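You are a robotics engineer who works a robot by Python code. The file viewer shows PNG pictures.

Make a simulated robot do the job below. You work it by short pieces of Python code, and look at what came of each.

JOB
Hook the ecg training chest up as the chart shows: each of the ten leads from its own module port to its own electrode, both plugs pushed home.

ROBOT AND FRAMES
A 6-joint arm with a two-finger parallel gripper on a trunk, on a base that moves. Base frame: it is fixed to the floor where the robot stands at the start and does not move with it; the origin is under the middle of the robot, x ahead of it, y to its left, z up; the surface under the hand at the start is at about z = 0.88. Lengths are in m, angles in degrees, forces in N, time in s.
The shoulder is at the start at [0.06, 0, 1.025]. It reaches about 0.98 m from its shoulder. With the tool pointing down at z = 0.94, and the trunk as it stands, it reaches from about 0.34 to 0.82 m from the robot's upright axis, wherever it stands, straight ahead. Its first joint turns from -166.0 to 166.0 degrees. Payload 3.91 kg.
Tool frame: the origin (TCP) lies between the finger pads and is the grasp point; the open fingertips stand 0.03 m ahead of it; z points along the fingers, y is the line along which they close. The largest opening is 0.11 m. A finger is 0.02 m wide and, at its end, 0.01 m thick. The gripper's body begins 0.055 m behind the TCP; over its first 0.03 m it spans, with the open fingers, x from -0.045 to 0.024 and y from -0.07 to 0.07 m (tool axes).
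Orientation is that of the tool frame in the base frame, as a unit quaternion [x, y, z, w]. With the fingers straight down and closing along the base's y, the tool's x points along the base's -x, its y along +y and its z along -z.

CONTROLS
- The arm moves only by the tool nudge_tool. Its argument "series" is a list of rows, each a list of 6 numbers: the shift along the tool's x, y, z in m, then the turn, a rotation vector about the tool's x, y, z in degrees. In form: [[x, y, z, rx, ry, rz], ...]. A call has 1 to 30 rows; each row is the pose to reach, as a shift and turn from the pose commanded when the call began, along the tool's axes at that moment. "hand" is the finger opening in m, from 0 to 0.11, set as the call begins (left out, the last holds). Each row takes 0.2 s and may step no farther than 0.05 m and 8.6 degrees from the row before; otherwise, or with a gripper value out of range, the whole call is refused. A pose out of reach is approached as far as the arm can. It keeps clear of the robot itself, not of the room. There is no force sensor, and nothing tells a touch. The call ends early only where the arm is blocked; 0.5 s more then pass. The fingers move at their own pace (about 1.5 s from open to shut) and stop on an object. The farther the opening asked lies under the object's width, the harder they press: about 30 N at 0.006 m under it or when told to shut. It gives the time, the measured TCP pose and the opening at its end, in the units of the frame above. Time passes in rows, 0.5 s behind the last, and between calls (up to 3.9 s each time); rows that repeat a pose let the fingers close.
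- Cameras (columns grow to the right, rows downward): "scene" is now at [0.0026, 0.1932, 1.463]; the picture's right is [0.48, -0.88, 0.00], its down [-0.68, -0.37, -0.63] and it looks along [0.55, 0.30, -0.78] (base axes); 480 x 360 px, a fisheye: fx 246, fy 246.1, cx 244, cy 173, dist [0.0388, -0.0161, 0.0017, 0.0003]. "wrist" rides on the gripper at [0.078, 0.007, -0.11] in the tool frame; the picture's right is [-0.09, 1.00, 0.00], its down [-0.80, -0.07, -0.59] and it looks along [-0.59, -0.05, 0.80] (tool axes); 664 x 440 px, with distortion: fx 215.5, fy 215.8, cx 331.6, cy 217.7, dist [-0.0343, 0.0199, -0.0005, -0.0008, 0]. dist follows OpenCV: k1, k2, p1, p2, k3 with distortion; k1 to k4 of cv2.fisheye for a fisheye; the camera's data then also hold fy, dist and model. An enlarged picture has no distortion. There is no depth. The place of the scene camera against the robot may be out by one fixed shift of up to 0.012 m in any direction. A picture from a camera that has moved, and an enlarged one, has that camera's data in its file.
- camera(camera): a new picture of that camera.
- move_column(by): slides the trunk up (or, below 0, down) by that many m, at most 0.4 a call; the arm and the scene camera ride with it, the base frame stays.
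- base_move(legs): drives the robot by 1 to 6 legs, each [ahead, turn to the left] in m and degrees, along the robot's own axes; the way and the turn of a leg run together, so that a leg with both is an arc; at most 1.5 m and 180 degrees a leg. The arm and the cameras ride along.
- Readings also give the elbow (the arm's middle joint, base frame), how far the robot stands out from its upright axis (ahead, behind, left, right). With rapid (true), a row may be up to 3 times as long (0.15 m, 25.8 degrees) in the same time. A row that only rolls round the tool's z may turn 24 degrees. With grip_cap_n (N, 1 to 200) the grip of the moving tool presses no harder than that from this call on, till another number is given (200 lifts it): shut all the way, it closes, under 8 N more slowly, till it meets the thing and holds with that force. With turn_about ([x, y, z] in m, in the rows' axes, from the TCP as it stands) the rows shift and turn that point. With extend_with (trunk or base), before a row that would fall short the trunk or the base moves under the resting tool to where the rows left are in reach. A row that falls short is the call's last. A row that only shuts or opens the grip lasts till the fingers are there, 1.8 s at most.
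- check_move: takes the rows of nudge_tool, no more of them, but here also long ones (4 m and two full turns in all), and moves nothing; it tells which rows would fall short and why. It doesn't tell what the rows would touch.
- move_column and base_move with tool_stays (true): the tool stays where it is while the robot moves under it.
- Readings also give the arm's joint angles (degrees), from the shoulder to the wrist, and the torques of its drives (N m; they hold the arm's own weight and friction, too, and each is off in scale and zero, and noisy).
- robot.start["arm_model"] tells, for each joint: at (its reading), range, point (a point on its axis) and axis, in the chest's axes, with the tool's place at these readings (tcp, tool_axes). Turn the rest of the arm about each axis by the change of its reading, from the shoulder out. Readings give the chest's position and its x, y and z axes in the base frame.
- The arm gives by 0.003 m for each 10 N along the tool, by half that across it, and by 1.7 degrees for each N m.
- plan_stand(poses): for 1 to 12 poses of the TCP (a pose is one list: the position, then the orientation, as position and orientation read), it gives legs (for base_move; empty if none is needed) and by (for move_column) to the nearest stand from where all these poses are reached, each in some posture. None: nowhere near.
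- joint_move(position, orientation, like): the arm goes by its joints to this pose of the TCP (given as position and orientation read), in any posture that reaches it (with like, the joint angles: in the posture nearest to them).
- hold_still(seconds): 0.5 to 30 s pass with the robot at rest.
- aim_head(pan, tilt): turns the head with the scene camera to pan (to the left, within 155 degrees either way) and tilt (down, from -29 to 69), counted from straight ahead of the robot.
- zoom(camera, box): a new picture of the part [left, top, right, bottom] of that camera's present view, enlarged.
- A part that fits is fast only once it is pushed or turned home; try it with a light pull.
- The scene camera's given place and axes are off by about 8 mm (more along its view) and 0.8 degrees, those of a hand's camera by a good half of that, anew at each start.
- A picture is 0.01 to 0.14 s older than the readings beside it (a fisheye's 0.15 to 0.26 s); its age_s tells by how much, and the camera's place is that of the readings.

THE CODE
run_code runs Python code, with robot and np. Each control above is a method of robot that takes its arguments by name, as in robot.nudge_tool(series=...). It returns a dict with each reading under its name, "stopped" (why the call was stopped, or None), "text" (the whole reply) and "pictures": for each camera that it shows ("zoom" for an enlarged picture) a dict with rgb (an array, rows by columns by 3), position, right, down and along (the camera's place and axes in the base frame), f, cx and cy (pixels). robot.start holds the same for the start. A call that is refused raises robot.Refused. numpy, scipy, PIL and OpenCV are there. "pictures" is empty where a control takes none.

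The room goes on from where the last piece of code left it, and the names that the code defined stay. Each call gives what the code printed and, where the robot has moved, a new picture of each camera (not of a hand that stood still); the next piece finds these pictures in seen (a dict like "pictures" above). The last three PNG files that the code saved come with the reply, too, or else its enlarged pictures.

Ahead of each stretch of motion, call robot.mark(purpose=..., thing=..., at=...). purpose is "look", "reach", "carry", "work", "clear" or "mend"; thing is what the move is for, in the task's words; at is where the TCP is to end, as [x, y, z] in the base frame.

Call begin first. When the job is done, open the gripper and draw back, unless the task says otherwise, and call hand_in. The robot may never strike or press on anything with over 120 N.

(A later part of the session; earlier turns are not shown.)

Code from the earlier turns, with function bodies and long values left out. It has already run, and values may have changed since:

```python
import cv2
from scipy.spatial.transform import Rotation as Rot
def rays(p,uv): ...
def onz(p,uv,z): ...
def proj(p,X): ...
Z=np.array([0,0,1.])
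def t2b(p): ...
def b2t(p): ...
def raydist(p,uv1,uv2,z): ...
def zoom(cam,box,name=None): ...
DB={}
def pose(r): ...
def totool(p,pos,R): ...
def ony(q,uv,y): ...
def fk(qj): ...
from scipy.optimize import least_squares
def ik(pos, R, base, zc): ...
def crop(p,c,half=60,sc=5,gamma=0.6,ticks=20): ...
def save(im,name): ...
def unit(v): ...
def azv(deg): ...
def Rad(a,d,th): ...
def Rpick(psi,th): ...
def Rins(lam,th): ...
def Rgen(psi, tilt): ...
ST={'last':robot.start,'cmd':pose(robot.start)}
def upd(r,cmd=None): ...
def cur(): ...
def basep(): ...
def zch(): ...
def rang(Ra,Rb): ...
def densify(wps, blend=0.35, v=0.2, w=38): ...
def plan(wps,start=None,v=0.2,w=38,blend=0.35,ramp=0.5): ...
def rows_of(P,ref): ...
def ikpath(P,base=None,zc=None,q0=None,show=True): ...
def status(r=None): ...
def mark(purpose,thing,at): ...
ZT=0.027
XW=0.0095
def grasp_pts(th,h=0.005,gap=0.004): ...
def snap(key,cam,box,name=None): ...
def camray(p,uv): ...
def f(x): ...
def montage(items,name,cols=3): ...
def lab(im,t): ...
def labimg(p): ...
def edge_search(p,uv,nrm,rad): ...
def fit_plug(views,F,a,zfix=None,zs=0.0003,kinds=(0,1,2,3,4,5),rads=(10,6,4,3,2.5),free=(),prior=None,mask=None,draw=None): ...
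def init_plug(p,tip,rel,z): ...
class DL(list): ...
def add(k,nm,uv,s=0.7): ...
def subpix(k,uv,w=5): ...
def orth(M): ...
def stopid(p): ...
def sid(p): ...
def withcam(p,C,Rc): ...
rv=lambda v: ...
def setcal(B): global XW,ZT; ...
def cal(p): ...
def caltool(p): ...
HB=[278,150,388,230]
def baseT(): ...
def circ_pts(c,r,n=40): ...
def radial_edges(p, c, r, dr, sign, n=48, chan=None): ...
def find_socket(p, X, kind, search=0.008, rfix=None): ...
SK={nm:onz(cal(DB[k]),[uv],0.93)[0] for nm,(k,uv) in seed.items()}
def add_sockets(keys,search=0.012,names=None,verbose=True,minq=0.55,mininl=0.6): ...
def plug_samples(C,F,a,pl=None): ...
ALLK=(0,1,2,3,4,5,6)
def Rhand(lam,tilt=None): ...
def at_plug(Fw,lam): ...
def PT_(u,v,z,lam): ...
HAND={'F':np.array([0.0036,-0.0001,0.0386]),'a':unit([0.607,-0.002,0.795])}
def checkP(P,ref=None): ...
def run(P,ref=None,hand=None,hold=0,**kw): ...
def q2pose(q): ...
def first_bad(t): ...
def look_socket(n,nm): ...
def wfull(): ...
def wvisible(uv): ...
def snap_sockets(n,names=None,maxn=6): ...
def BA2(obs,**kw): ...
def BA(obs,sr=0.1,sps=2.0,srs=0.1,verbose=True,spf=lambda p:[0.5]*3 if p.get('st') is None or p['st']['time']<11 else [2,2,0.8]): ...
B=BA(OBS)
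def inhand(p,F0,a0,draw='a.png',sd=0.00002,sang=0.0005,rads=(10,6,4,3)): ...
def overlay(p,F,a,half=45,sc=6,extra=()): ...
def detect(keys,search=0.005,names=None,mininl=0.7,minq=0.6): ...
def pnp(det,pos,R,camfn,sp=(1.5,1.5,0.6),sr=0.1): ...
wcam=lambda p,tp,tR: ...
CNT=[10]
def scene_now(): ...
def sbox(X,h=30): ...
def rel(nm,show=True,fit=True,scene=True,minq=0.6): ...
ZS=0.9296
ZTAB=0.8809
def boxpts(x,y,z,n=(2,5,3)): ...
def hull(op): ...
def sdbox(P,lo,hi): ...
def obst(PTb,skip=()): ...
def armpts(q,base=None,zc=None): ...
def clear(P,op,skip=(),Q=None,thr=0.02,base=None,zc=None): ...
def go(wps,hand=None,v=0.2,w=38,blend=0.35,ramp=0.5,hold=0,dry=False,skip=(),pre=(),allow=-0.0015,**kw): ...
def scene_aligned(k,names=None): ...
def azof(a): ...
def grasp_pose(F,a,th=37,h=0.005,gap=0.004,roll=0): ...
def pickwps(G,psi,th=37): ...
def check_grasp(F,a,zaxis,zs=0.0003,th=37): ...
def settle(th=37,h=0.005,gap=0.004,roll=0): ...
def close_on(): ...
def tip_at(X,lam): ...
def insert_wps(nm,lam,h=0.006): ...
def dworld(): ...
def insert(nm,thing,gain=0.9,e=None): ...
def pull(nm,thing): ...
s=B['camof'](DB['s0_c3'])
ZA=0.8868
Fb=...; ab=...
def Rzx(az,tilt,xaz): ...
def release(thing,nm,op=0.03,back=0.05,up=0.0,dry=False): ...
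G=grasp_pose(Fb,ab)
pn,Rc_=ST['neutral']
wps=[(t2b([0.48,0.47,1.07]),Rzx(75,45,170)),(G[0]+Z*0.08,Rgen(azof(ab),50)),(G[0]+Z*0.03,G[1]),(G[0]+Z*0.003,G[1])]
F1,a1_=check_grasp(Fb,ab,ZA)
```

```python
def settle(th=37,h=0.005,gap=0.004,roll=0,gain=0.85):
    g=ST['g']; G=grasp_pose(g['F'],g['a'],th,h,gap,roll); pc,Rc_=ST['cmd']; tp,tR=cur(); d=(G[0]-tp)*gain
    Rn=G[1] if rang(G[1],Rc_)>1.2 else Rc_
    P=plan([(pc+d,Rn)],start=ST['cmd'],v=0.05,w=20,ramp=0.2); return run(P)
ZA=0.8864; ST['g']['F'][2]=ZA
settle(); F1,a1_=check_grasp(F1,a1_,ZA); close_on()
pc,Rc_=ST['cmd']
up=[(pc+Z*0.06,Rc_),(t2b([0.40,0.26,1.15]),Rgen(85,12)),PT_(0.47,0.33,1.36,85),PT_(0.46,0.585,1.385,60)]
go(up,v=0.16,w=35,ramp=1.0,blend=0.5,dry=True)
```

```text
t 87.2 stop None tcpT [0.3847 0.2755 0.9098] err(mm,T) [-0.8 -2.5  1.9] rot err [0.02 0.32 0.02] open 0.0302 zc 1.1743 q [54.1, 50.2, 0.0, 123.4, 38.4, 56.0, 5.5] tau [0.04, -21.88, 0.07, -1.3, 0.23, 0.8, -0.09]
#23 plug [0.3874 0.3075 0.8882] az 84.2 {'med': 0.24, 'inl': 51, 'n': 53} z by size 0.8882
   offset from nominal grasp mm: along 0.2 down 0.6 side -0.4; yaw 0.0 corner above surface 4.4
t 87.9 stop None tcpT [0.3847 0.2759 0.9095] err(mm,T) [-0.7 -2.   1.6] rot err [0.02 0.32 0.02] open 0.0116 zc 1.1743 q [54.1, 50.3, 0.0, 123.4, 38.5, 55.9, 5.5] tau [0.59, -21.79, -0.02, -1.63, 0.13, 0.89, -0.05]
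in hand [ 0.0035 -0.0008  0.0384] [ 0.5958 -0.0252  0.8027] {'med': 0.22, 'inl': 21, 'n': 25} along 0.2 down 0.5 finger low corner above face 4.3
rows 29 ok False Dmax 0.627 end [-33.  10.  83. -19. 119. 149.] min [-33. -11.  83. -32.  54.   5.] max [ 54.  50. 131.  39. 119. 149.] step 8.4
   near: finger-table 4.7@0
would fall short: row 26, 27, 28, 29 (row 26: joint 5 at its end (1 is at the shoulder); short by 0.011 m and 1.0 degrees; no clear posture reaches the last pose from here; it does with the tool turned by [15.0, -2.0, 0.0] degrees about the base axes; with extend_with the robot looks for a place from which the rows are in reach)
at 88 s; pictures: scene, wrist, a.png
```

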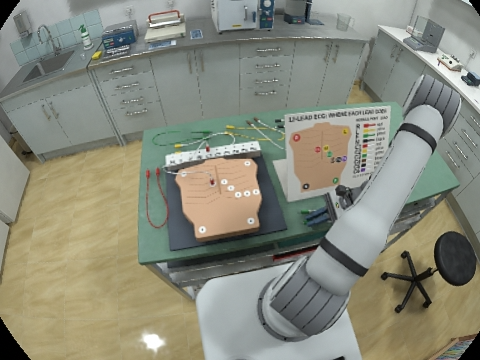

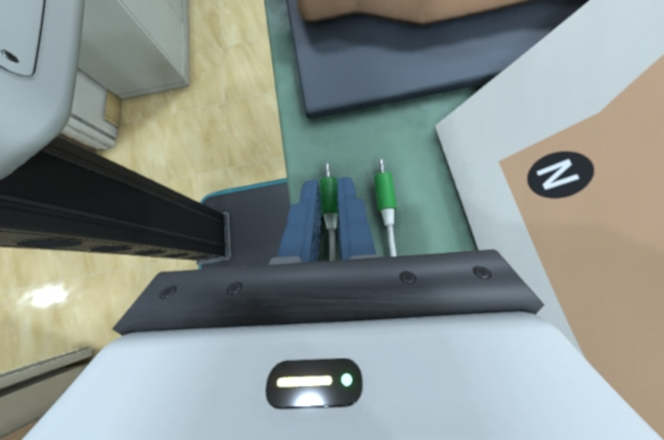

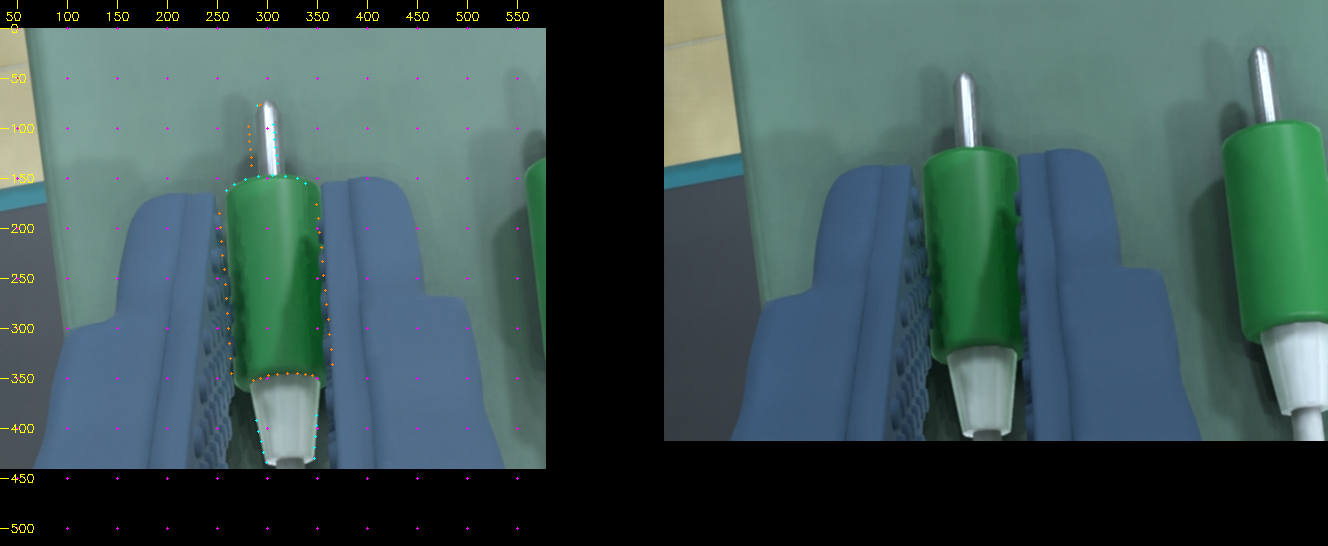

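```python
def inhand(p,F0,a0,draw='a.png',sd=0.00002,sang=0.0005,rads=(10,6,4,3)):
    d0=unit([-a0[2],0,a0[0]]); F0=np.array([F0[0],-0.0001,F0[2]]); a0=unit([a0[0],0,a0[2]])
    def mask(p,S,K): return np.where(K==0,0.1,np.where(K==1,0.3,np.where((K==5)|(K==3),0.2,1.0)))
    return fit_plug([caltool(p)],F0,a0,kinds=ALLK,draw=draw,mask=mask,rads=rads,prior=lambda F,a:[(F-F0)@d0/sd,(a@d0)/sang]+[(F[1]+0.0001)/0.0004]*6+[a[1]/0.01]*6)
ims=DL(); Fh,ah,info=inhand(HAND['ref'],HAND['F'],HAND['a'],ims); print(Fh,ah,info); HAND.update(F=Fh,a=ah)
up=[(pc+Z*0.06,Rc_),(t2b([0.40,0.26,1.15]),Rgen(88,12)),PT_(0.48,0.33,1.36,100),PT_(0.47,0.575,1.385,100)]
lay=[PT_(0.50,0.51,1.32,90),PT_(0.56,0.45,1.23,75),PT_(0.65,0.44,1.11,55),PT_(0.715,0.49,1.02,40)]+insert_wps('pC3',35)
if go(up,v=0.16,w=35,ramp=1.0,blend=0.5,dry=True):
    P=plan(lay,start=up[-1],v=0.13,w=35,blend=0.5,ramp=0.8); q0=ikpath(plan(up),show=False)[1][-1]; ok,Q=ikpath(P,q0=q0); clear(P,0.012,Q=Q)
    mark('carry','C3 lead to port C3',lay[-1][0])
    r=go(up,v=0.16,w=35,ramp=1.0,blend=0.5)
```

```text
[ 0.0035 -0.0001  0.0385] [ 0.596  -0.0028  0.803 ] {'med': 0.26, 'inl': 20, 'n': 21}
rows 28 ok True Dmax 0.580 end [-40.   0.  94. -32. 103. 117.] min [-40. -13.  94. -36.  55.   5.] max [ 54.  50. 131.  39. 103. 117.] step 7.5
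   near: finger-table 4.8@0
rows 27 ok True Dmax 0.730 end [-11.  68.  50. -14.  96. 159.] min [-39.   0.  50. -32.  85. 118.] max [-10.  68. 103. -14. 103. 159.] step 5.4
   near: nothing
rows 28 ok True Dmax 0.580 end [-40.   0.  94. -32. 103. 117.] min [-40. -13.  94. -36.  55.   5.] max [ 54.  50. 131.  39. 103. 117.] step 7.5
   near: finger-table 4.8@0
t 93.9 stop None tcpT [0.4653 0.5952 1.4184] err(mm,T) [-1.2  0.4  0.4] rot err [ 0.18  0.14 -0.03] open 0.0116 zc 1.1751 q [-39.9, 0.4, 0.0, 94.0, -31.9, 103.6, 117.3] tau [0.62, -11.5, -0.02, -7.93, -0.5, 0.31, -0.04]
at 94 s; pictures: scene, wrist
```

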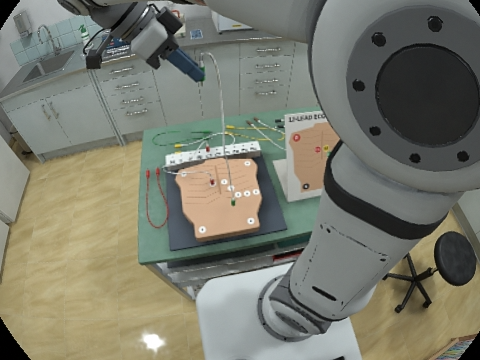

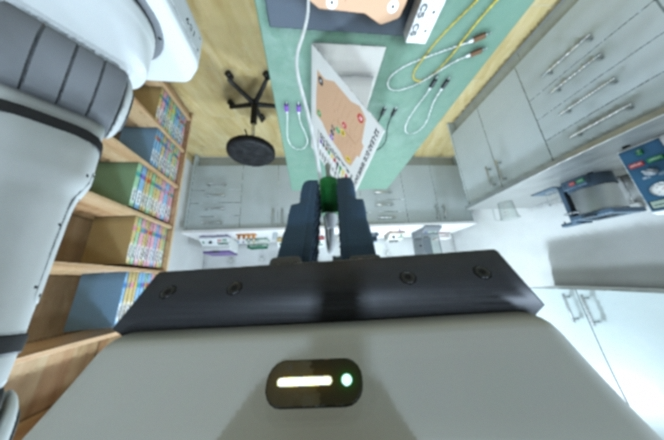

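```python
snap('w24_back','wrist',[340,0,500,110]); snap('w24_n','wrist',[345,75,465,155]); snap('w24_c6','wrist',[240,90,350,163]); snap('w24_p','wrist',HB)
montage([DB[k]['rgb'] for k in ['w24_back','w24_n','w24_c6','w24_p']],'a.png',2)
tp,tR=cur(); p=snap('s24_g','scene',[170,40,240,110]); s=cal(p); snap('s24_b','scene',[195,160,265,230])
montage([overlay(s,tp+tR@HAND['F'],tR@HAND['a'],120,3,extra=[tp+tR@[sx*XW,sy*0.0063,ZT] for sx in(1,-1) for sy in (1,-1)]),DB['s24_b']['rgb']],'b.png',2)
```

```text
at 95 s; pictures: a.png, b.png
```

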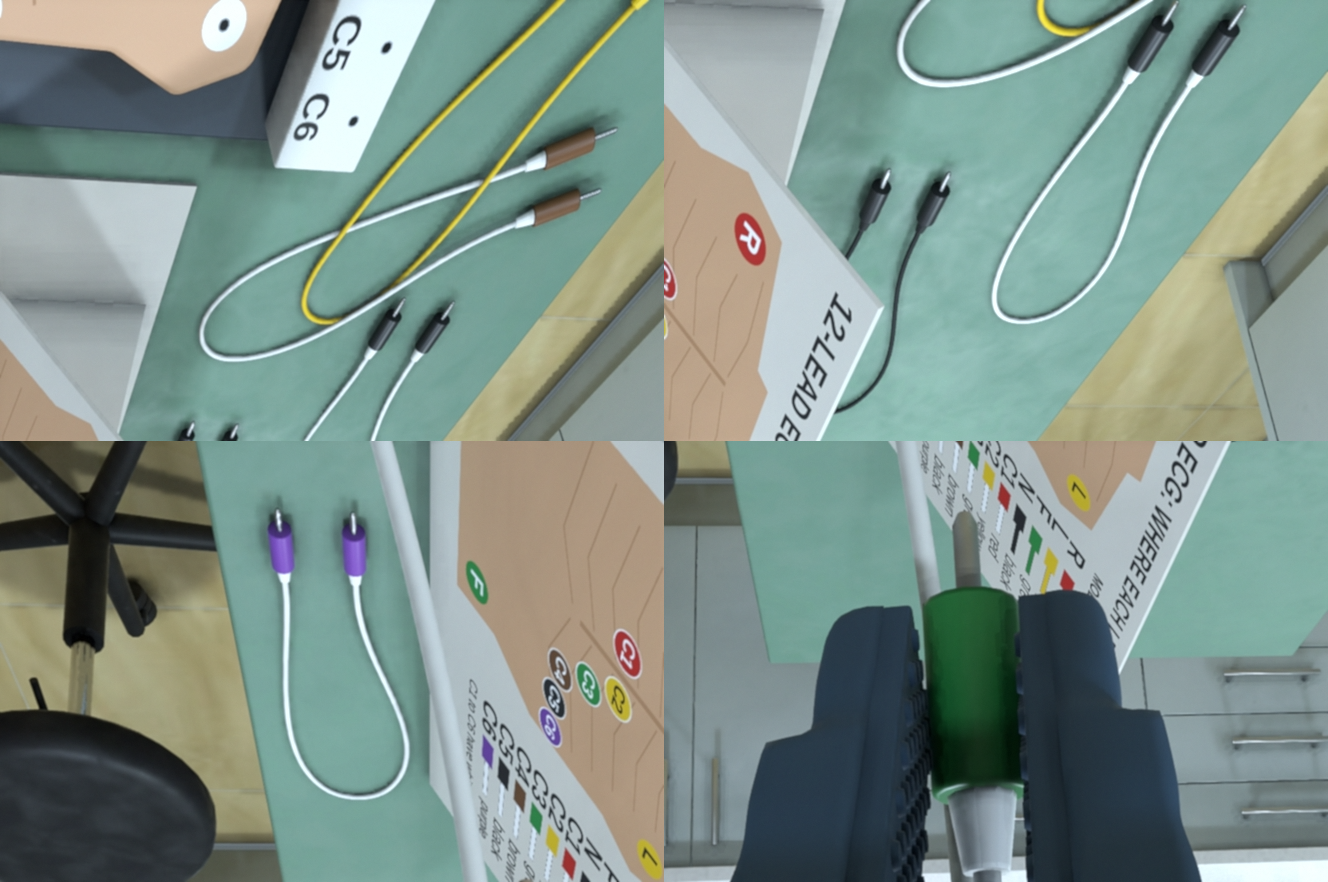

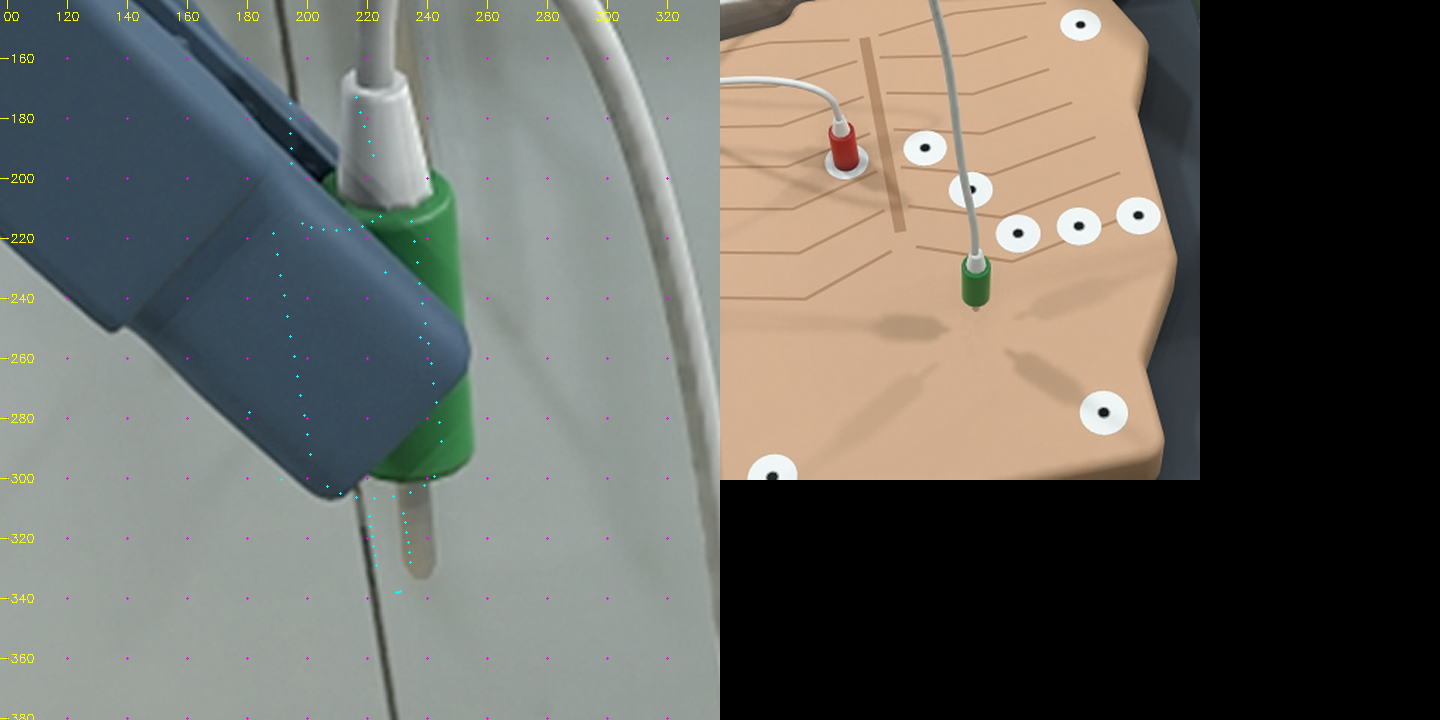

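```python
Fw=tp+tR@HAND['F']; aw=tR@HAND['a']; dist=np.linalg.norm(Fw-s['position'])
P2=s['position']+rays(s,[(238,333),(223,168)])*np.linalg.norm(np.array([Fw+aw*0.0136,Fw-aw*0.037])-s['position'],axis=1)[:,None]; a0=unit(P2[0]-P2[1]); F0=P2[0]-a0*0.0136
def vis_mask(p,S,K):
    uv=proj(p,S); return np.where(((K==0)|(K==2)|(K==5))&(uv[:,0]<228),0,np.where((K==0)&(uv[:,1]>235)&(uv[:,1]<272),0,1.0))
F1,a1_,info=fit_plug([s],F0,a0,kinds=ALLK,draw='a.png',mask=vis_mask,prior=lambda F,a:[a@tR[:,1]/0.001,(np.linalg.norm(F-s['position'])-dist)/0.003]); at_=a1_@tR; print((F1-tp)@tR,at_,np.degrees(np.arctan2(at_[0],at_[2])),np.degrees(np.arctan2(HAND['a'][0],HAND['a'][2])),info)
for k in ['w4_c1','w9_p',[k for k in DB if DB[k] is HAND['ref']][0],'w24_p']:
    pass
montage([crop(HAND['ref'],(310,255),200,2,0.9,50),crop(DB['w24_p'],(310,255),200,2,0.9,50)],'b.png',2)
```

```text
[-0.0001 -0.0028  0.0381] [ 0.6322 -0.0001  0.7748] 39.21188130625233 36.58362004535164 {'med': 0.15, 'inl': 39, 'n': 40}
Traceback (most recent call last):
  File "code63", line 7, in <module>
    for k in ['w4_c1','w9_p',[k for k in DB if DB[k] is HAND['ref']][0],'w24_p']:
                             ~~~~~~~~~~~~~~~~~~~~~~~~~~~~~~~~~~~~~~~^^^
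IndexError: list index out of range
at 95 s; pictures: a.png
```

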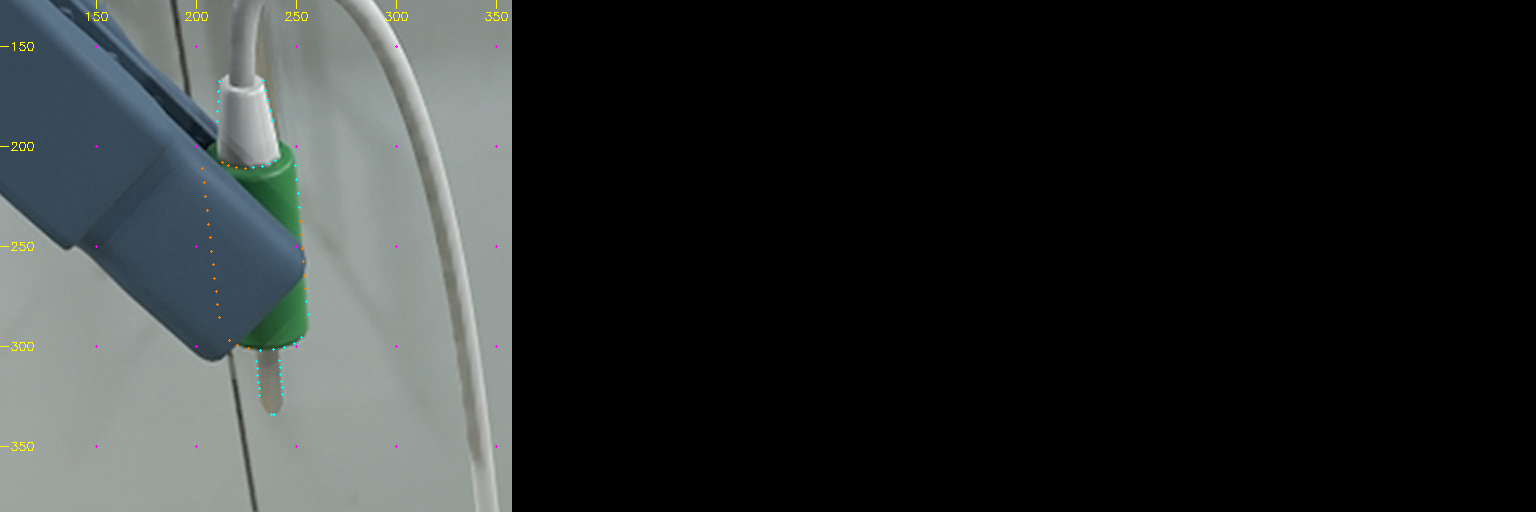

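```python
def fit_plug(views,F,a,zfix=None,zs=0.0003,kinds=(0,1,2,3,4,5,6),rads=(10,6,4,3,2.5),prior=None,mask=None,draw=None,flat=0.002):
    F=np.array(F,float); a=unit(a)
    for rad in rads:
        b1=unit(np.cross(a,[0.3,0.5,0.81])); b2=np.cross(a,b1); E=[]; fs=max(0.8,rad/4)
        for p in views:
            S,T,K=plug_samples(np.array(p['position']),F,a); uv=proj(p,S); t=proj(p,S+T*1e-4)-uv; t/=np.linalg.norm(t,axis=1,keepdims=True); n=np.c_[-t[:,1],t[:,0]]
            sc=p['f']/np.linalg.norm(p['position']-F)/7000
            e,g=edge_search(p,uv,n,max(1.5,rad*min(1.0,sc*1.5))); w=np.isin(K,kinds)*np.clip(g/12,0,1)*(g>3)
            if mask is not None: w=w*mask(p,S,K)
            E.append((e,n,w,K,S))
        def unpack(x): return F+x[:3]*1e-3, unit(a+(b1*x[3]+b2*x[4])*0.02)
        def edges(x):
            F2,a2=unpack(x); res=[]
            for p,(e,n,w,K,S0_) in zip(views,E):
                S,_,K2=plug_samples(np.array(p['position']),F2,a2)
                if (K2!=K).any() or np.abs(S-S0_-(F2-F)).max()>0.005: S=F2+(S0_-F)@Rot.align_vectors([a2],[a])[0].as_matrix().T
                res.append(((proj(p,S)-e)*n).sum(1))
            return np.concatenate(res)
        wv=np.concatenate([e[2] for e in E])
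        def f(x):
            F2,a2=unpack(x); r=edges(x); res=[wv*np.sign(r)*fs*np.sqrt(np.log1p((r/fs)**2))]
            if zfix is not None: res.append([(F2[2]-a2[2]*0.013-zfix)/zs,a2[2]/flat])
            if prior is not None: res.append(prior(F2,a2))
            res.append(x*0.02); return np.concatenate(res)
        s=least_squares(f,np.zeros(5),max_nfev=25); rr=np.abs(edges(s.x)[wv>0.25]); F,a=unpack(s.x)
    info=dict(med=round(float(np.median(rr)),2) if len(rr) else None,inl=int((rr<1).sum()),n=len(rr))
    if draw:
        ims=[]
        for p,(e,n_,w,K,_) in zip(views,E):
            S,_,_=plug_samples(np.array(p['position']),F,a); uv=proj(p,S); c=uv.mean(0); half=int(max(30,np.abs(uv-c).max()*1.15)); sc=max(1,int(round(220/half)))
            im=crop(p,c,half,sc,0.8,ticks=50); x0=int(round(c[0]))-half; y0=int(round(c[1]))-half
            for q_,ww in zip(uv,w): cv2.circle(im,(int(round((q_[0]-x0)*sc+(sc-1)/2)),int(round((q_[1]-y0)*sc+(sc-1)/2))),1,(0,255,255) if ww>0.25 else (255,128,0),-1)
            ims.append(im)
        if isinstance(draw,list): draw+=ims
        else: montage(ims,draw,len(ims))
    return F,a,info
def inhand(p,F0,a0,draw='a.png',sd=0.00005,sang=0.001,rads=(10,6,4,3)):
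    d0=unit([-a0[2],0,a0[0]]); F0=np.array([F0[0],-0.0001,F0[2]]); a0=unit([a0[0],0,a0[2]])
    def mask(p,S,K): return np.where(K==0,0.1,np.where(K==1,0.3,np.where((K==5)|(K==3),0.3,1.0)))
    return fit_plug([caltool(p)],F0,a0,draw=draw,mask=mask,rads=rads,prior=lambda F,a:[(F-F0)@d0/sd,(a@d0)/sang,(F[1]+0.0001)/0.0001,a[1]/0.004])
for k,zz in [('w17_g',ZS+0.0062),('w22_g',0.8864),('w23_g',0.8864),('w3_c1',0.8868)]:
    w=cal(DB[k]); tp_,tR_=DB[k]['tool']; F0=tp_+tR_@[0.0035,0,0.0385]; a0=tR_@[0.6,0,0.8]; a0[2]=0
    if k=='w22_g': F0-=Z*0.003
    F1,a1_,info=fit_plug([w],F0,a0,zfix=zz,zs=0.005,rads=(20,12,8,5,3,2.5),mask=lambda p,S,K:np.where(K==1,0.2,1.0)); at_=a1_@tR_
    F2,_,_=fit_plug([w],F1,a1_,zfix=zz,zs=0.00002,rads=(3,))
    print(k,'z by size %.4f'%F1[2],(F1-tp_)@tR_,'ang %.1f'%np.degrees(np.arctan2(at_[0],at_[2])),info,'zfixed',(F2-tp_)@tR_)
```

```text
w17_g z by size 0.9366 [ 0.0053 -0.0005  0.038 ] ang 36.6 {'med': 0.29, 'inl': 52, 'n': 53} zfixed [ 0.0049 -0.0006  0.0387]
w22_g z by size 0.8865 [ 0.0016 -0.0003  0.0404] ang 36.8 {'med': 0.26, 'inl': 50, 'n': 53} zfixed [ 0.0015 -0.0003  0.0406]
w23_g z by size 0.8880 [ 0.0035 -0.0004  0.039 ] ang 39.0 {'med': 0.24, 'inl': 50, 'n': 53} zfixed [ 0.0027 -0.0005  0.0405]
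w3_c1 z by size 0.8879 [ 0.003  -0.0005  0.0386] ang 36.9 {'med': 0.12, 'inl': 49, 'n': 50} zfixed [ 0.0024 -0.0006  0.0396]
at 95 s; pictures: none, as the robot has not moved
```

```python
DOFF=0.0
def check_grasp(F,a,zaxis,th=37,tilt_ok=False):
    CNT[0]+=1; n=CNT[0]; p=snap('w%d_g'%n,'wrist',HB); w=cal(p); tp,tR=cur(); ims=DL(); m=lambda p,S,K:np.where(K==1,0.2,1.0)
    F1,a1,info=fit_plug([w],F,a,zfix=zaxis,zs=0.0002,rads=(24,16,10,6),mask=m)
    F2,a2,info=fit_plug([w],F1,a1,zfix=zaxis,zs=0.01,rads=(4,3,2.5),mask=m); zs_=F2[2]-0.0006
    ze=0.5*(zs_+zaxis) if abs(zs_-zaxis)<0.003 else zaxis
    F1,a1,info=fit_plug([w],F2,a2,zfix=ze,zs=0.00002,rads=(6,3,2.5),mask=m,draw=ims)
    a_t,d_t,F_t=grasp_pts(th); Ft=(F1-tp)@tR; at_=a1@tR
    print('#%d'%n,'plug',b2t(F1),'az %.1f'%azof(a1),info,'z by size %.4f'%zs_); print('   offset from nominal grasp mm: along %.1f down %.1f side %.1f; yaw %.1f'%((Ft-F_t)@a_t*1000,(Ft-F_t)@d_t*1000,Ft[1]*1000,np.degrees(at_[1])),'corner above surface %.1f'%(((tp+tR@[-XW,0,ZT])[2]-(ze-0.0064))*1000))
    ims.append(p['rgb']); montage(ims,'a.png',2); ST['g']=dict(F=F1,a=a1,z2=zs_,th=th,off=np.array([(Ft-F_t)@a_t,(Ft-F_t)@d_t,Ft[1]]),yaw=np.degrees(at_[1])); return F1,a1
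t_=np.radians(39.1); Fh,ah,info=inhand(DB['w24_p'],np.array([0.003,0,0.040]),np.array([np.sin(t_),0,np.cos(t_)])); print(Fh,ah,info); HAND.update(F=Fh,a=ah)
lay=[PT_(0.50,0.51,1.32,90),PT_(0.56,0.45,1.23,75),PT_(0.65,0.44,1.11,55),PT_(0.715,0.49,1.02,40)]+insert_wps('pC3',35)
r=go(lay,v=0.13,w=35,blend=0.5,ramp=0.8)
e=rel('pC3'); snap('s25_all','scene',[150,120,300,260],'b.png')
```

```text
[ 0.0032 -0.0001  0.0402] [0.6307 0.0005 0.776 ] {'med': 0.46, 'inl': 27, 'n': 38}
rows 27 ok True Dmax 0.739 end [-11.  71.  45. -15. 100. 159.] min [-40.   0.  45. -33.  87. 118.] max [-11.  71. 102. -15. 103. 159.] step 5.9
   near: nothing
t 100.7 stop None tcpT [0.7449 0.5256 0.9823] err(mm,T) [-1.9  1.1 -0.2] rot err [-0.28  0.34  0.31] open 0.0116 zc 1.1751 q [-11.7, 70.8, 0.0, 45.4, -14.9, 100.4, 158.6] tau [0.2, -32.13, -0.02, -7.49, -0.15, 0.74, -0.05]
#25 pnp ['pC2', 'pN', 'pC3', 'pF', 'pC4', 'pC5', 'pC6'] corr [ 2.2  -0.87  0.6 ] sd [0.1  0.07 0.05] res max 0.4 | inhand d [ 0.01 -0.03 -0.  ] [ 0.  0. -0.] {'med': 0.78, 'inl': 24, 'n': 41}
   TIP-HOLE mm [0.06 0.04 6.57] axis tilt [-0.33 -0.17]
at 101 s; pictures: scene, wrist, a.png, b.png
```

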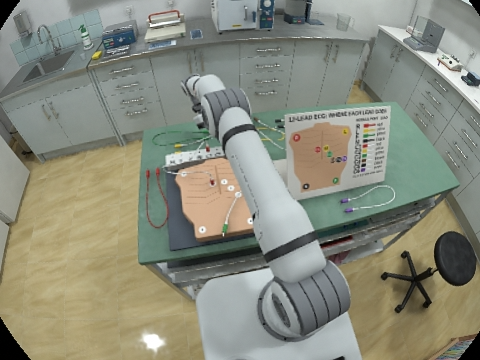

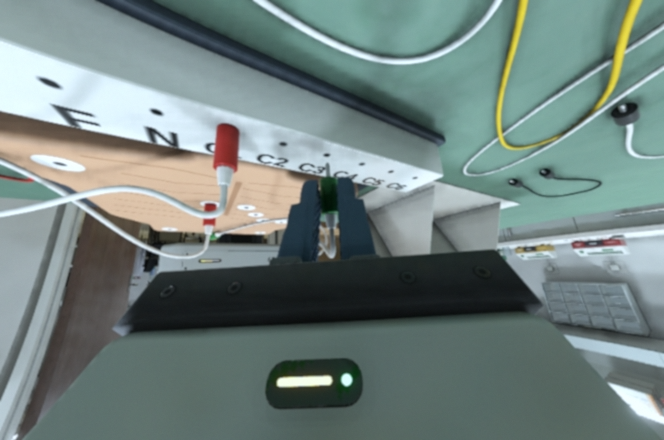

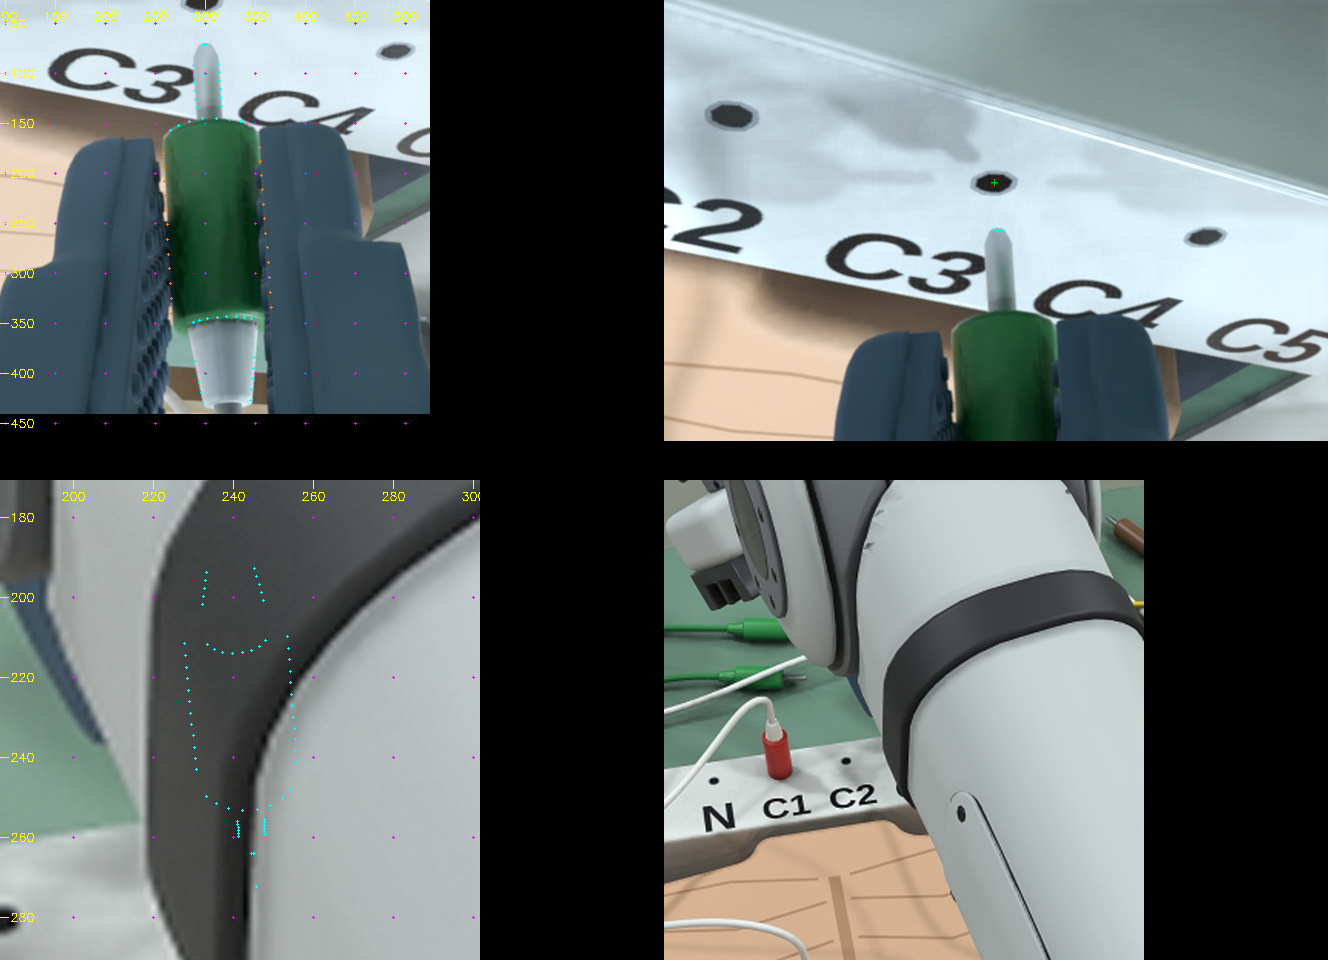

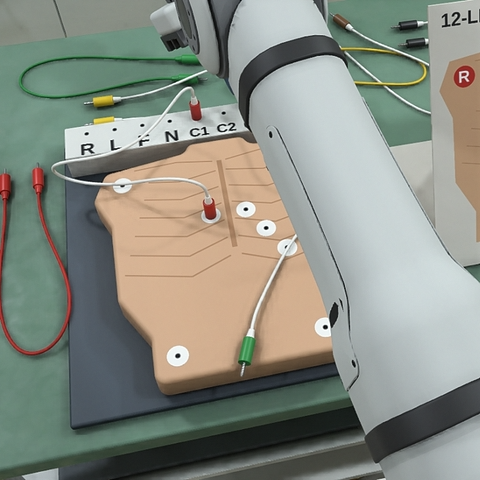

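```python
insert('pC3','C3 plug in port C3')
k='s27_b'; snap(k,'scene',sbox(t2b([0.43,0.57,0.936]),32),'b.png')
```

```text
t 102.2 stop None tcpT [0.7454 0.5241 0.969 ] err(mm,T) [-1.4 -0.3  0.1] rot err [-0.39  0.33  0.34] open 0.0116 zc 1.1751 q [-11.8, 71.8, 0.0, 45.4, -15.1, 99.4, 159.0] tau [0.13, -30.68, 0.07, -6.05, 0.37, 0.53, -0.04]
   depth after first feed 6.7 mm
t 103.3 stop None tcpT [0.7466 0.5257 0.9613] err(mm,T) [-0.2  1.3  5.1] rot err [-0.43  0.11  0.51] open 0.0116 zc 1.1752 q [-11.8, 73.0, 0.0, 44.5, -15.1, 99.4, 159.0] tau [-0.47, -23.72, 0.13, -4.27, 0.88, -0.56, -0.04]
#26 pnp ['pC2', 'pN', 'pF', 'pC4', 'pC5', 'pC6'] corr [-0.1  -0.97  0.59] sd [0.08 0.07 0.05] res max 0.6 | inhand d [-0.02  0.05 -0.03] [ 0.    -0.003 -0.   ] {'med': 0.39, 'inl': 17, 'n': 25}
   TIP-HOLE mm [ -0.36  -0.27 -14.4 ] axis tilt [-0.19 -0.34]
t 104.2 stop None tcpT [0.7464 0.5254 0.9614] err(mm,T) [-0.4  1.  -2.1] rot err [-0.22  0.13  0.44] open 0.0116 zc 1.1741 q [-11.8, 72.3, 0.0, 45.6, -15.0, 98.6, 159.1] tau [0.14, -34.28, 0.09, -7.28, 0.14, 1.47, 0.0]
#27 pnp ['pC2', 'pN', 'pF', 'pC4', 'pC5', 'pC6'] corr [ 0.08 -0.93  0.55] sd [0.08 0.06 0.05] res max 0.3 | inhand d [-0.02  0.06 -0.03] [ 0.    -0.002 -0.   ] {'med': 0.43, 'inl': 16, 'n': 25}
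   TIP-HOLE mm [ -0.4   -0.26 -14.4 ] axis tilt [-0.21 -0.07]
   PULL: rose 0.01 mm
at 104 s; pictures: scene, wrist, a.png, b.png
```

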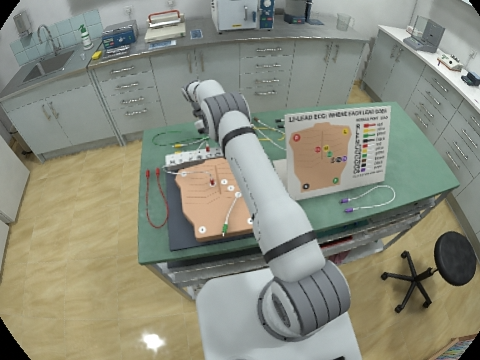

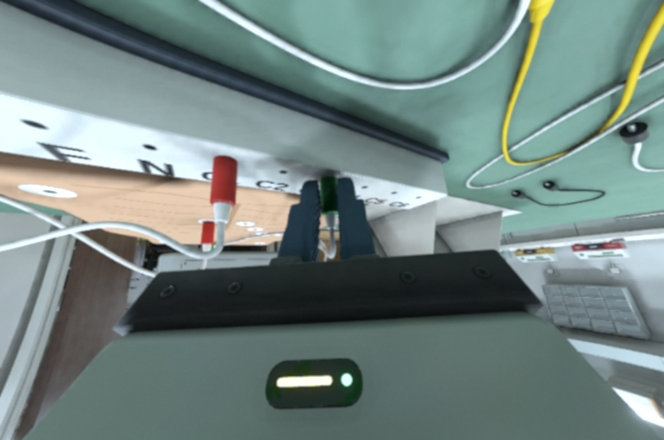

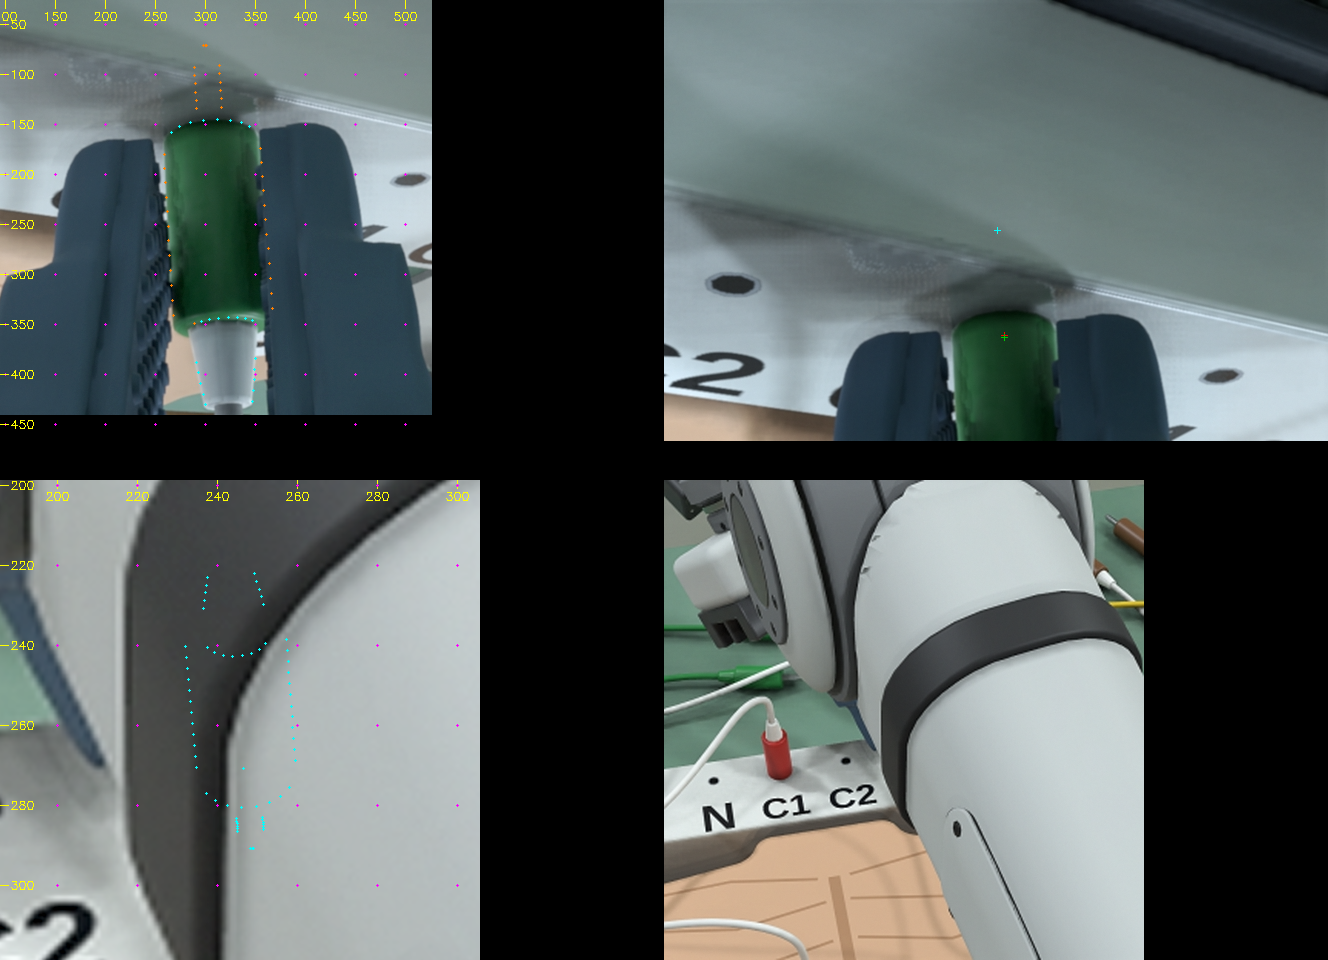

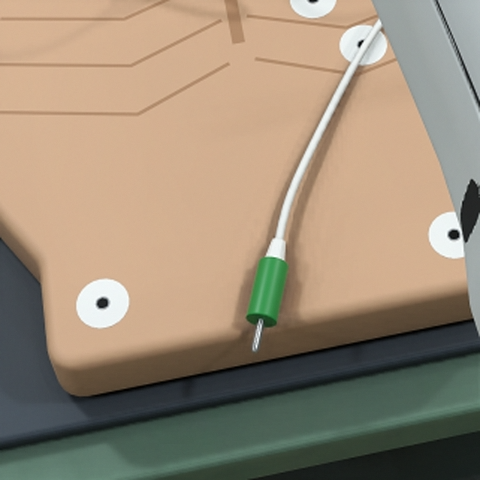

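```python
def locate(k,tip,rl,z,draw='b.png',aligned=None):
    s=aligned or scene_aligned(k); F,a=init_plug(s,tip,rl,z); F,a,info=fit_plug([s],F,a,zfix=z,zs=0.0001,draw=draw); print('plug at',b2t(F),'az %.1f'%azof(a),info); return F,a
Fb,ab=locate('s27_b',(254,352),(280,239),ZS+0.0062)
G=grasp_pose(Fb,ab); pn,Rc_=ST['neutral']
wps=[(t2b([0.66,0.54,1.10]),Rzx(195,38,95)),(t2b([0.50,0.55,1.07]),Rgen(azof(ab),42)),(G[0]+Z*0.03,G[1]),(G[0]+Z*0.0005,G[1])]
if go([(pn-Rc_[:,2]*0.05,Rc_)]+wps,hand=0.03,dry=True,skip=['pC3'],w=42):
    release('C3 plug in port C3','pC3')
    mark('reach','C3 lead, second plug',G[0])
    r=go(wps,w=42,ramp=0.6)
    F1,a1_=check_grasp(Fb,ab,ZS+0.0062)
```

```text
plug at [0.3883 0.5705 0.9358] az 159.6 {'med': 0.25, 'inl': 59, 'n': 65}
rows 24 ok True Dmax 0.758 end [ -7.  46. 119.  23.  67.   7.] min [-12.  33.  34. -15.  67.   7.] max [ -6.  76. 120.  23. 107. 159.] step 9.4
   near: finger-chest 1.7@23; finger-module 11.6@0; finger-pC1 15.1@0; block-chest 19.9@23
rows 7 ok True Dmax 0.768 end [-12.  79.  25. -15. 112. 156.] min [-12.  73.  25. -15.  99. 156.] max [-11.  79.  45. -15. 112. 159.] step 7.9
   near: finger-module 3.4@0; finger-pC1 14.8@0
t 106.1 stop None tcpT [0.771  0.5424 1.0004] err(mm,T) [-1.7 -0.1  0.3] rot err [-0.14  0.03 -0.16] open 0.0295 zc 1.1743 q [-12.6, 78.7, 0.0, 26.1, -15.0, 111.7, 156.8] tau [0.54, -33.0, -0.07, -7.27, -0.26, 0.59, -0.02]
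rows 24 ok True Dmax 0.765 end [ -7.  46. 119.  23.  67.   7.] min [-12.  33.  28. -15.  67.   7.] max [ -6.  77. 120.  23. 111. 155.] step 9.0
   near: finger-chest 1.7@23; block-chest 19.9@23
t 111.3 stop None tcpT [0.4176 0.5587 0.9577] err(mm,T) [-1.2 -0.5  1.5] rot err [-0.29  0.24  0.35] open 0.0295 zc 1.1753 q [-6.9, 45.7, 0.0, 119.2, 23.1, 66.8, 7.7] tau [1.05, -21.54, -0.04, -2.55, 0.14, 0.82, -0.08]
#28 plug [0.3882 0.5703 0.9362] az 159.4 {'med': 0.47, 'inl': 46, 'n': 51} z by size 0.9366
   offset from nominal grasp mm: along -1.0 down 1.7 side 0.9; yaw 0.6 corner above surface 3.1
at 111 s; pictures: scene, wrist, b.png, a.png
```

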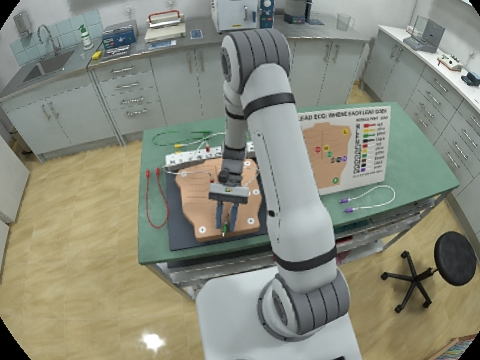

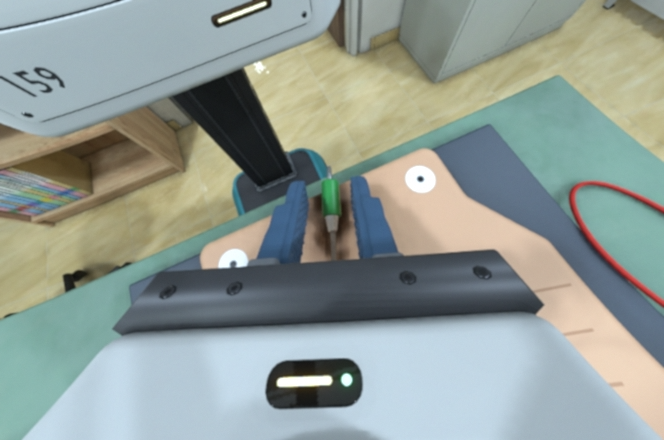

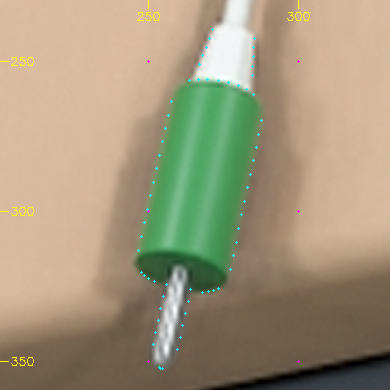

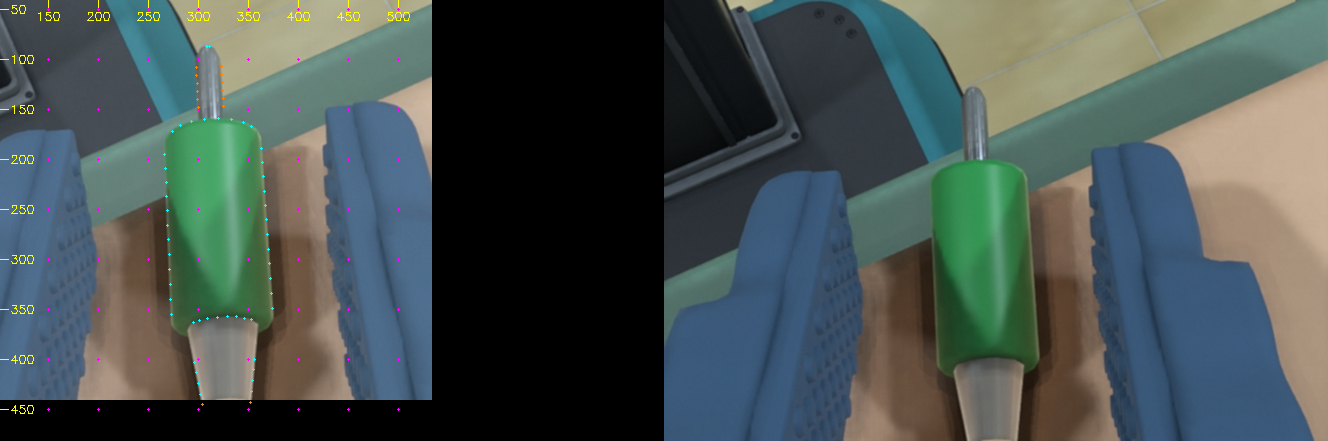

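```python
def grab(z,th=37,roll=0,h=0.005):
    g=ST['g']; o=g['off']
    if abs(o[0])>0.0013 or o[1]>0.0009 or abs(o[2])>0.002 or abs(g['yaw'])>3:
        settle(th=th,roll=roll,h=h); check_grasp(g['F'],g['a'],z,th); o=ST['g']['off']
        if abs(o[0])>0.0022 or o[1]>0.002 or abs(o[2])>0.003: raise Exception('still off')
    close_on()
    if not 0.009<ST['last']['opening']<0.0135: raise Exception('odd opening')
    save(cv2.imread('a.png')[...,::-1],'c.png')
grab(ZS+0.0062)
pc,Rc_=ST['cmd']
wps=[(pc+Z*0.04,Rc_),(t2b([0.50,0.545,1.07]),Rgen(140,0)),tip_at(SK['eC3']+t2b([0.012,0,0.075]),125)]+insert_wps('eC3',125)
go(wps,v=0.12,ramp=0.7,dry=True)
```

```text
t 111.5 stop None tcpT [0.4177 0.5585 0.9575] err(mm,T) [-2.1 -0.7  2.7] rot err [-0.29  0.24  0.35] open 0.0295 zc 1.1753 q [-6.9, 45.7, 0.0, 119.2, 23.1, 66.8, 7.7] tau [0.35, -21.29, -0.02, -2.88, 0.22, 0.84, -0.02]
#29 plug [0.3881 0.5703 0.9363] az 159.4 {'med': 0.55, 'inl': 47, 'n': 51} z by size 0.9368
   offset from nominal grasp mm: along -0.8 down 1.4 side 1.1; yaw 0.5 corner above surface 2.8
t 112.3 stop None tcpT [0.4181 0.5586 0.9572] err(mm,T) [-1.8 -0.6  2.4] rot err [-0.29  0.24  0.35] open 0.0115 zc 1.1753 q [-6.9, 45.8, 0.0, 119.1, 23.1, 66.8, 7.7] tau [0.53, -21.89, 0.0, -2.58, 0.2, 0.91, -0.05]
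in hand [ 0.0025 -0.0001  0.0384] [ 0.6007 -0.003   0.7995] {'med': 0.78, 'inl': 25, 'n': 36} along -0.5 down 1.2 finger low corner above face 3.5
rows 21 ok True Dmax 0.457 end [-30.  33. 132. -75.  38. 155.] min [-30.  15. 119. -75.  31.   8.] max [ -7.  46. 132.  23.  69. 155.] step 17.6
   near: finger-chest 3.6@0
at 112 s; pictures: scene, wrist, a.png, c.png
```

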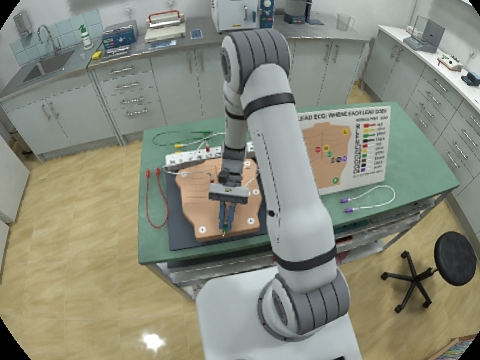

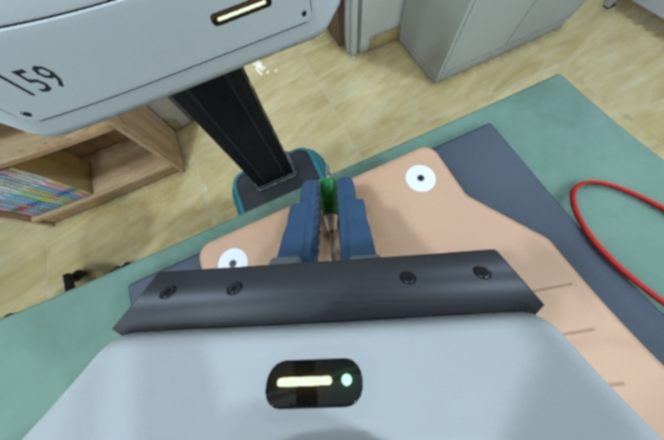

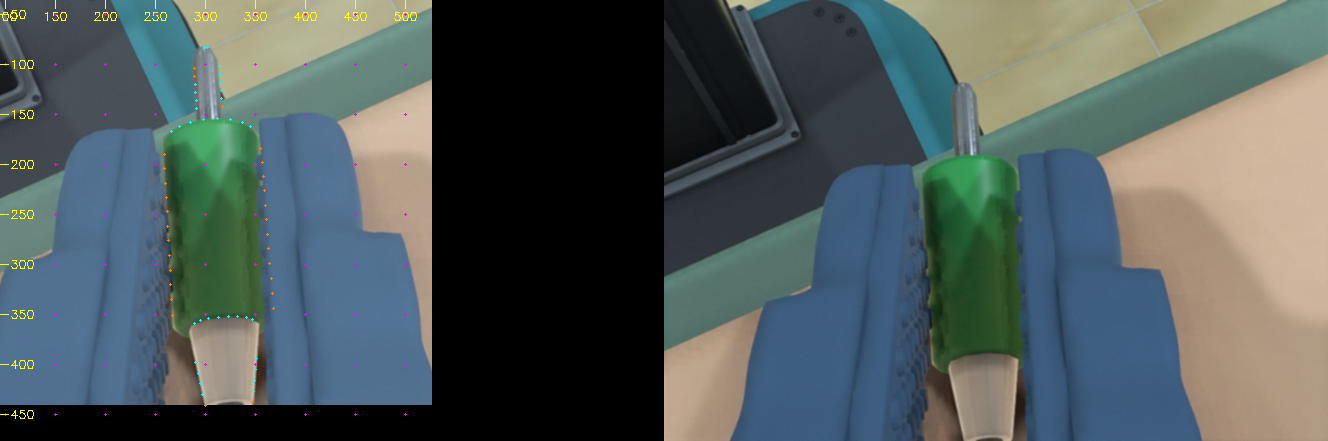

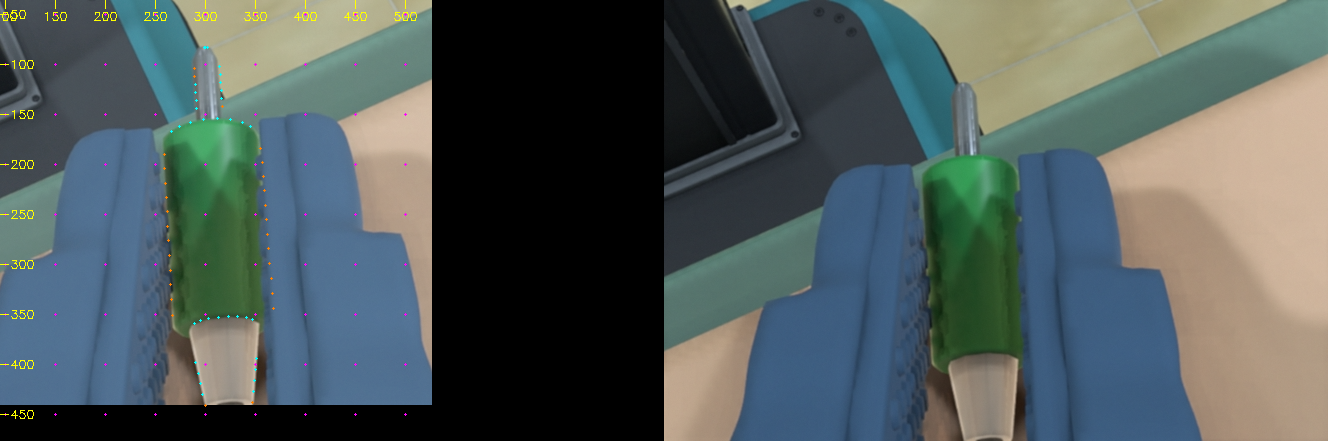

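```python
mark('carry','C3 lead to electrode C3',wps[-1][0]-Z*0.02)
r=go(wps,v=0.12,ramp=0.7)
e=rel('eC3')
```

```text
rows 21 ok True Dmax 0.457 end [-30.  33. 132. -75.  38. 155.] min [-30.  15. 119. -75.  31.   8.] max [ -7.  46. 132.  23.  69. 155.] step 17.6
   near: finger-chest 3.6@0
t 116.8 stop None tcpT [0.5311 0.5398 0.9822] err(mm,T) [-1.8  0.1  0.9] rot err [-0.05  0.12  0.29] open 0.0114 zc 1.1753 q [-29.9, 32.4, 0.0, 132.0, -74.7, 38.2, 154.3] tau [0.96, -19.5, 0.04, -3.64, -0.16, 0.53, -0.05]
#31 pnp ['eC2', 'eC3', 'eC4', 'eF', 'eC5', 'eC6', 'pN'] corr [0.79 0.24 0.35] sd [0.09 0.08 0.06] res max 0.6 | inhand d [-0.02 -0.02 -0.03] [ 0.     0.001 -0.   ] {'med': 0.67, 'inl': 26, 'n': 38}
   TIP-HOLE mm [-1.16  0.41  7.2 ] axis tilt [-0.22 -0.01]
at 117 s; pictures: scene, wrist, a.png
```

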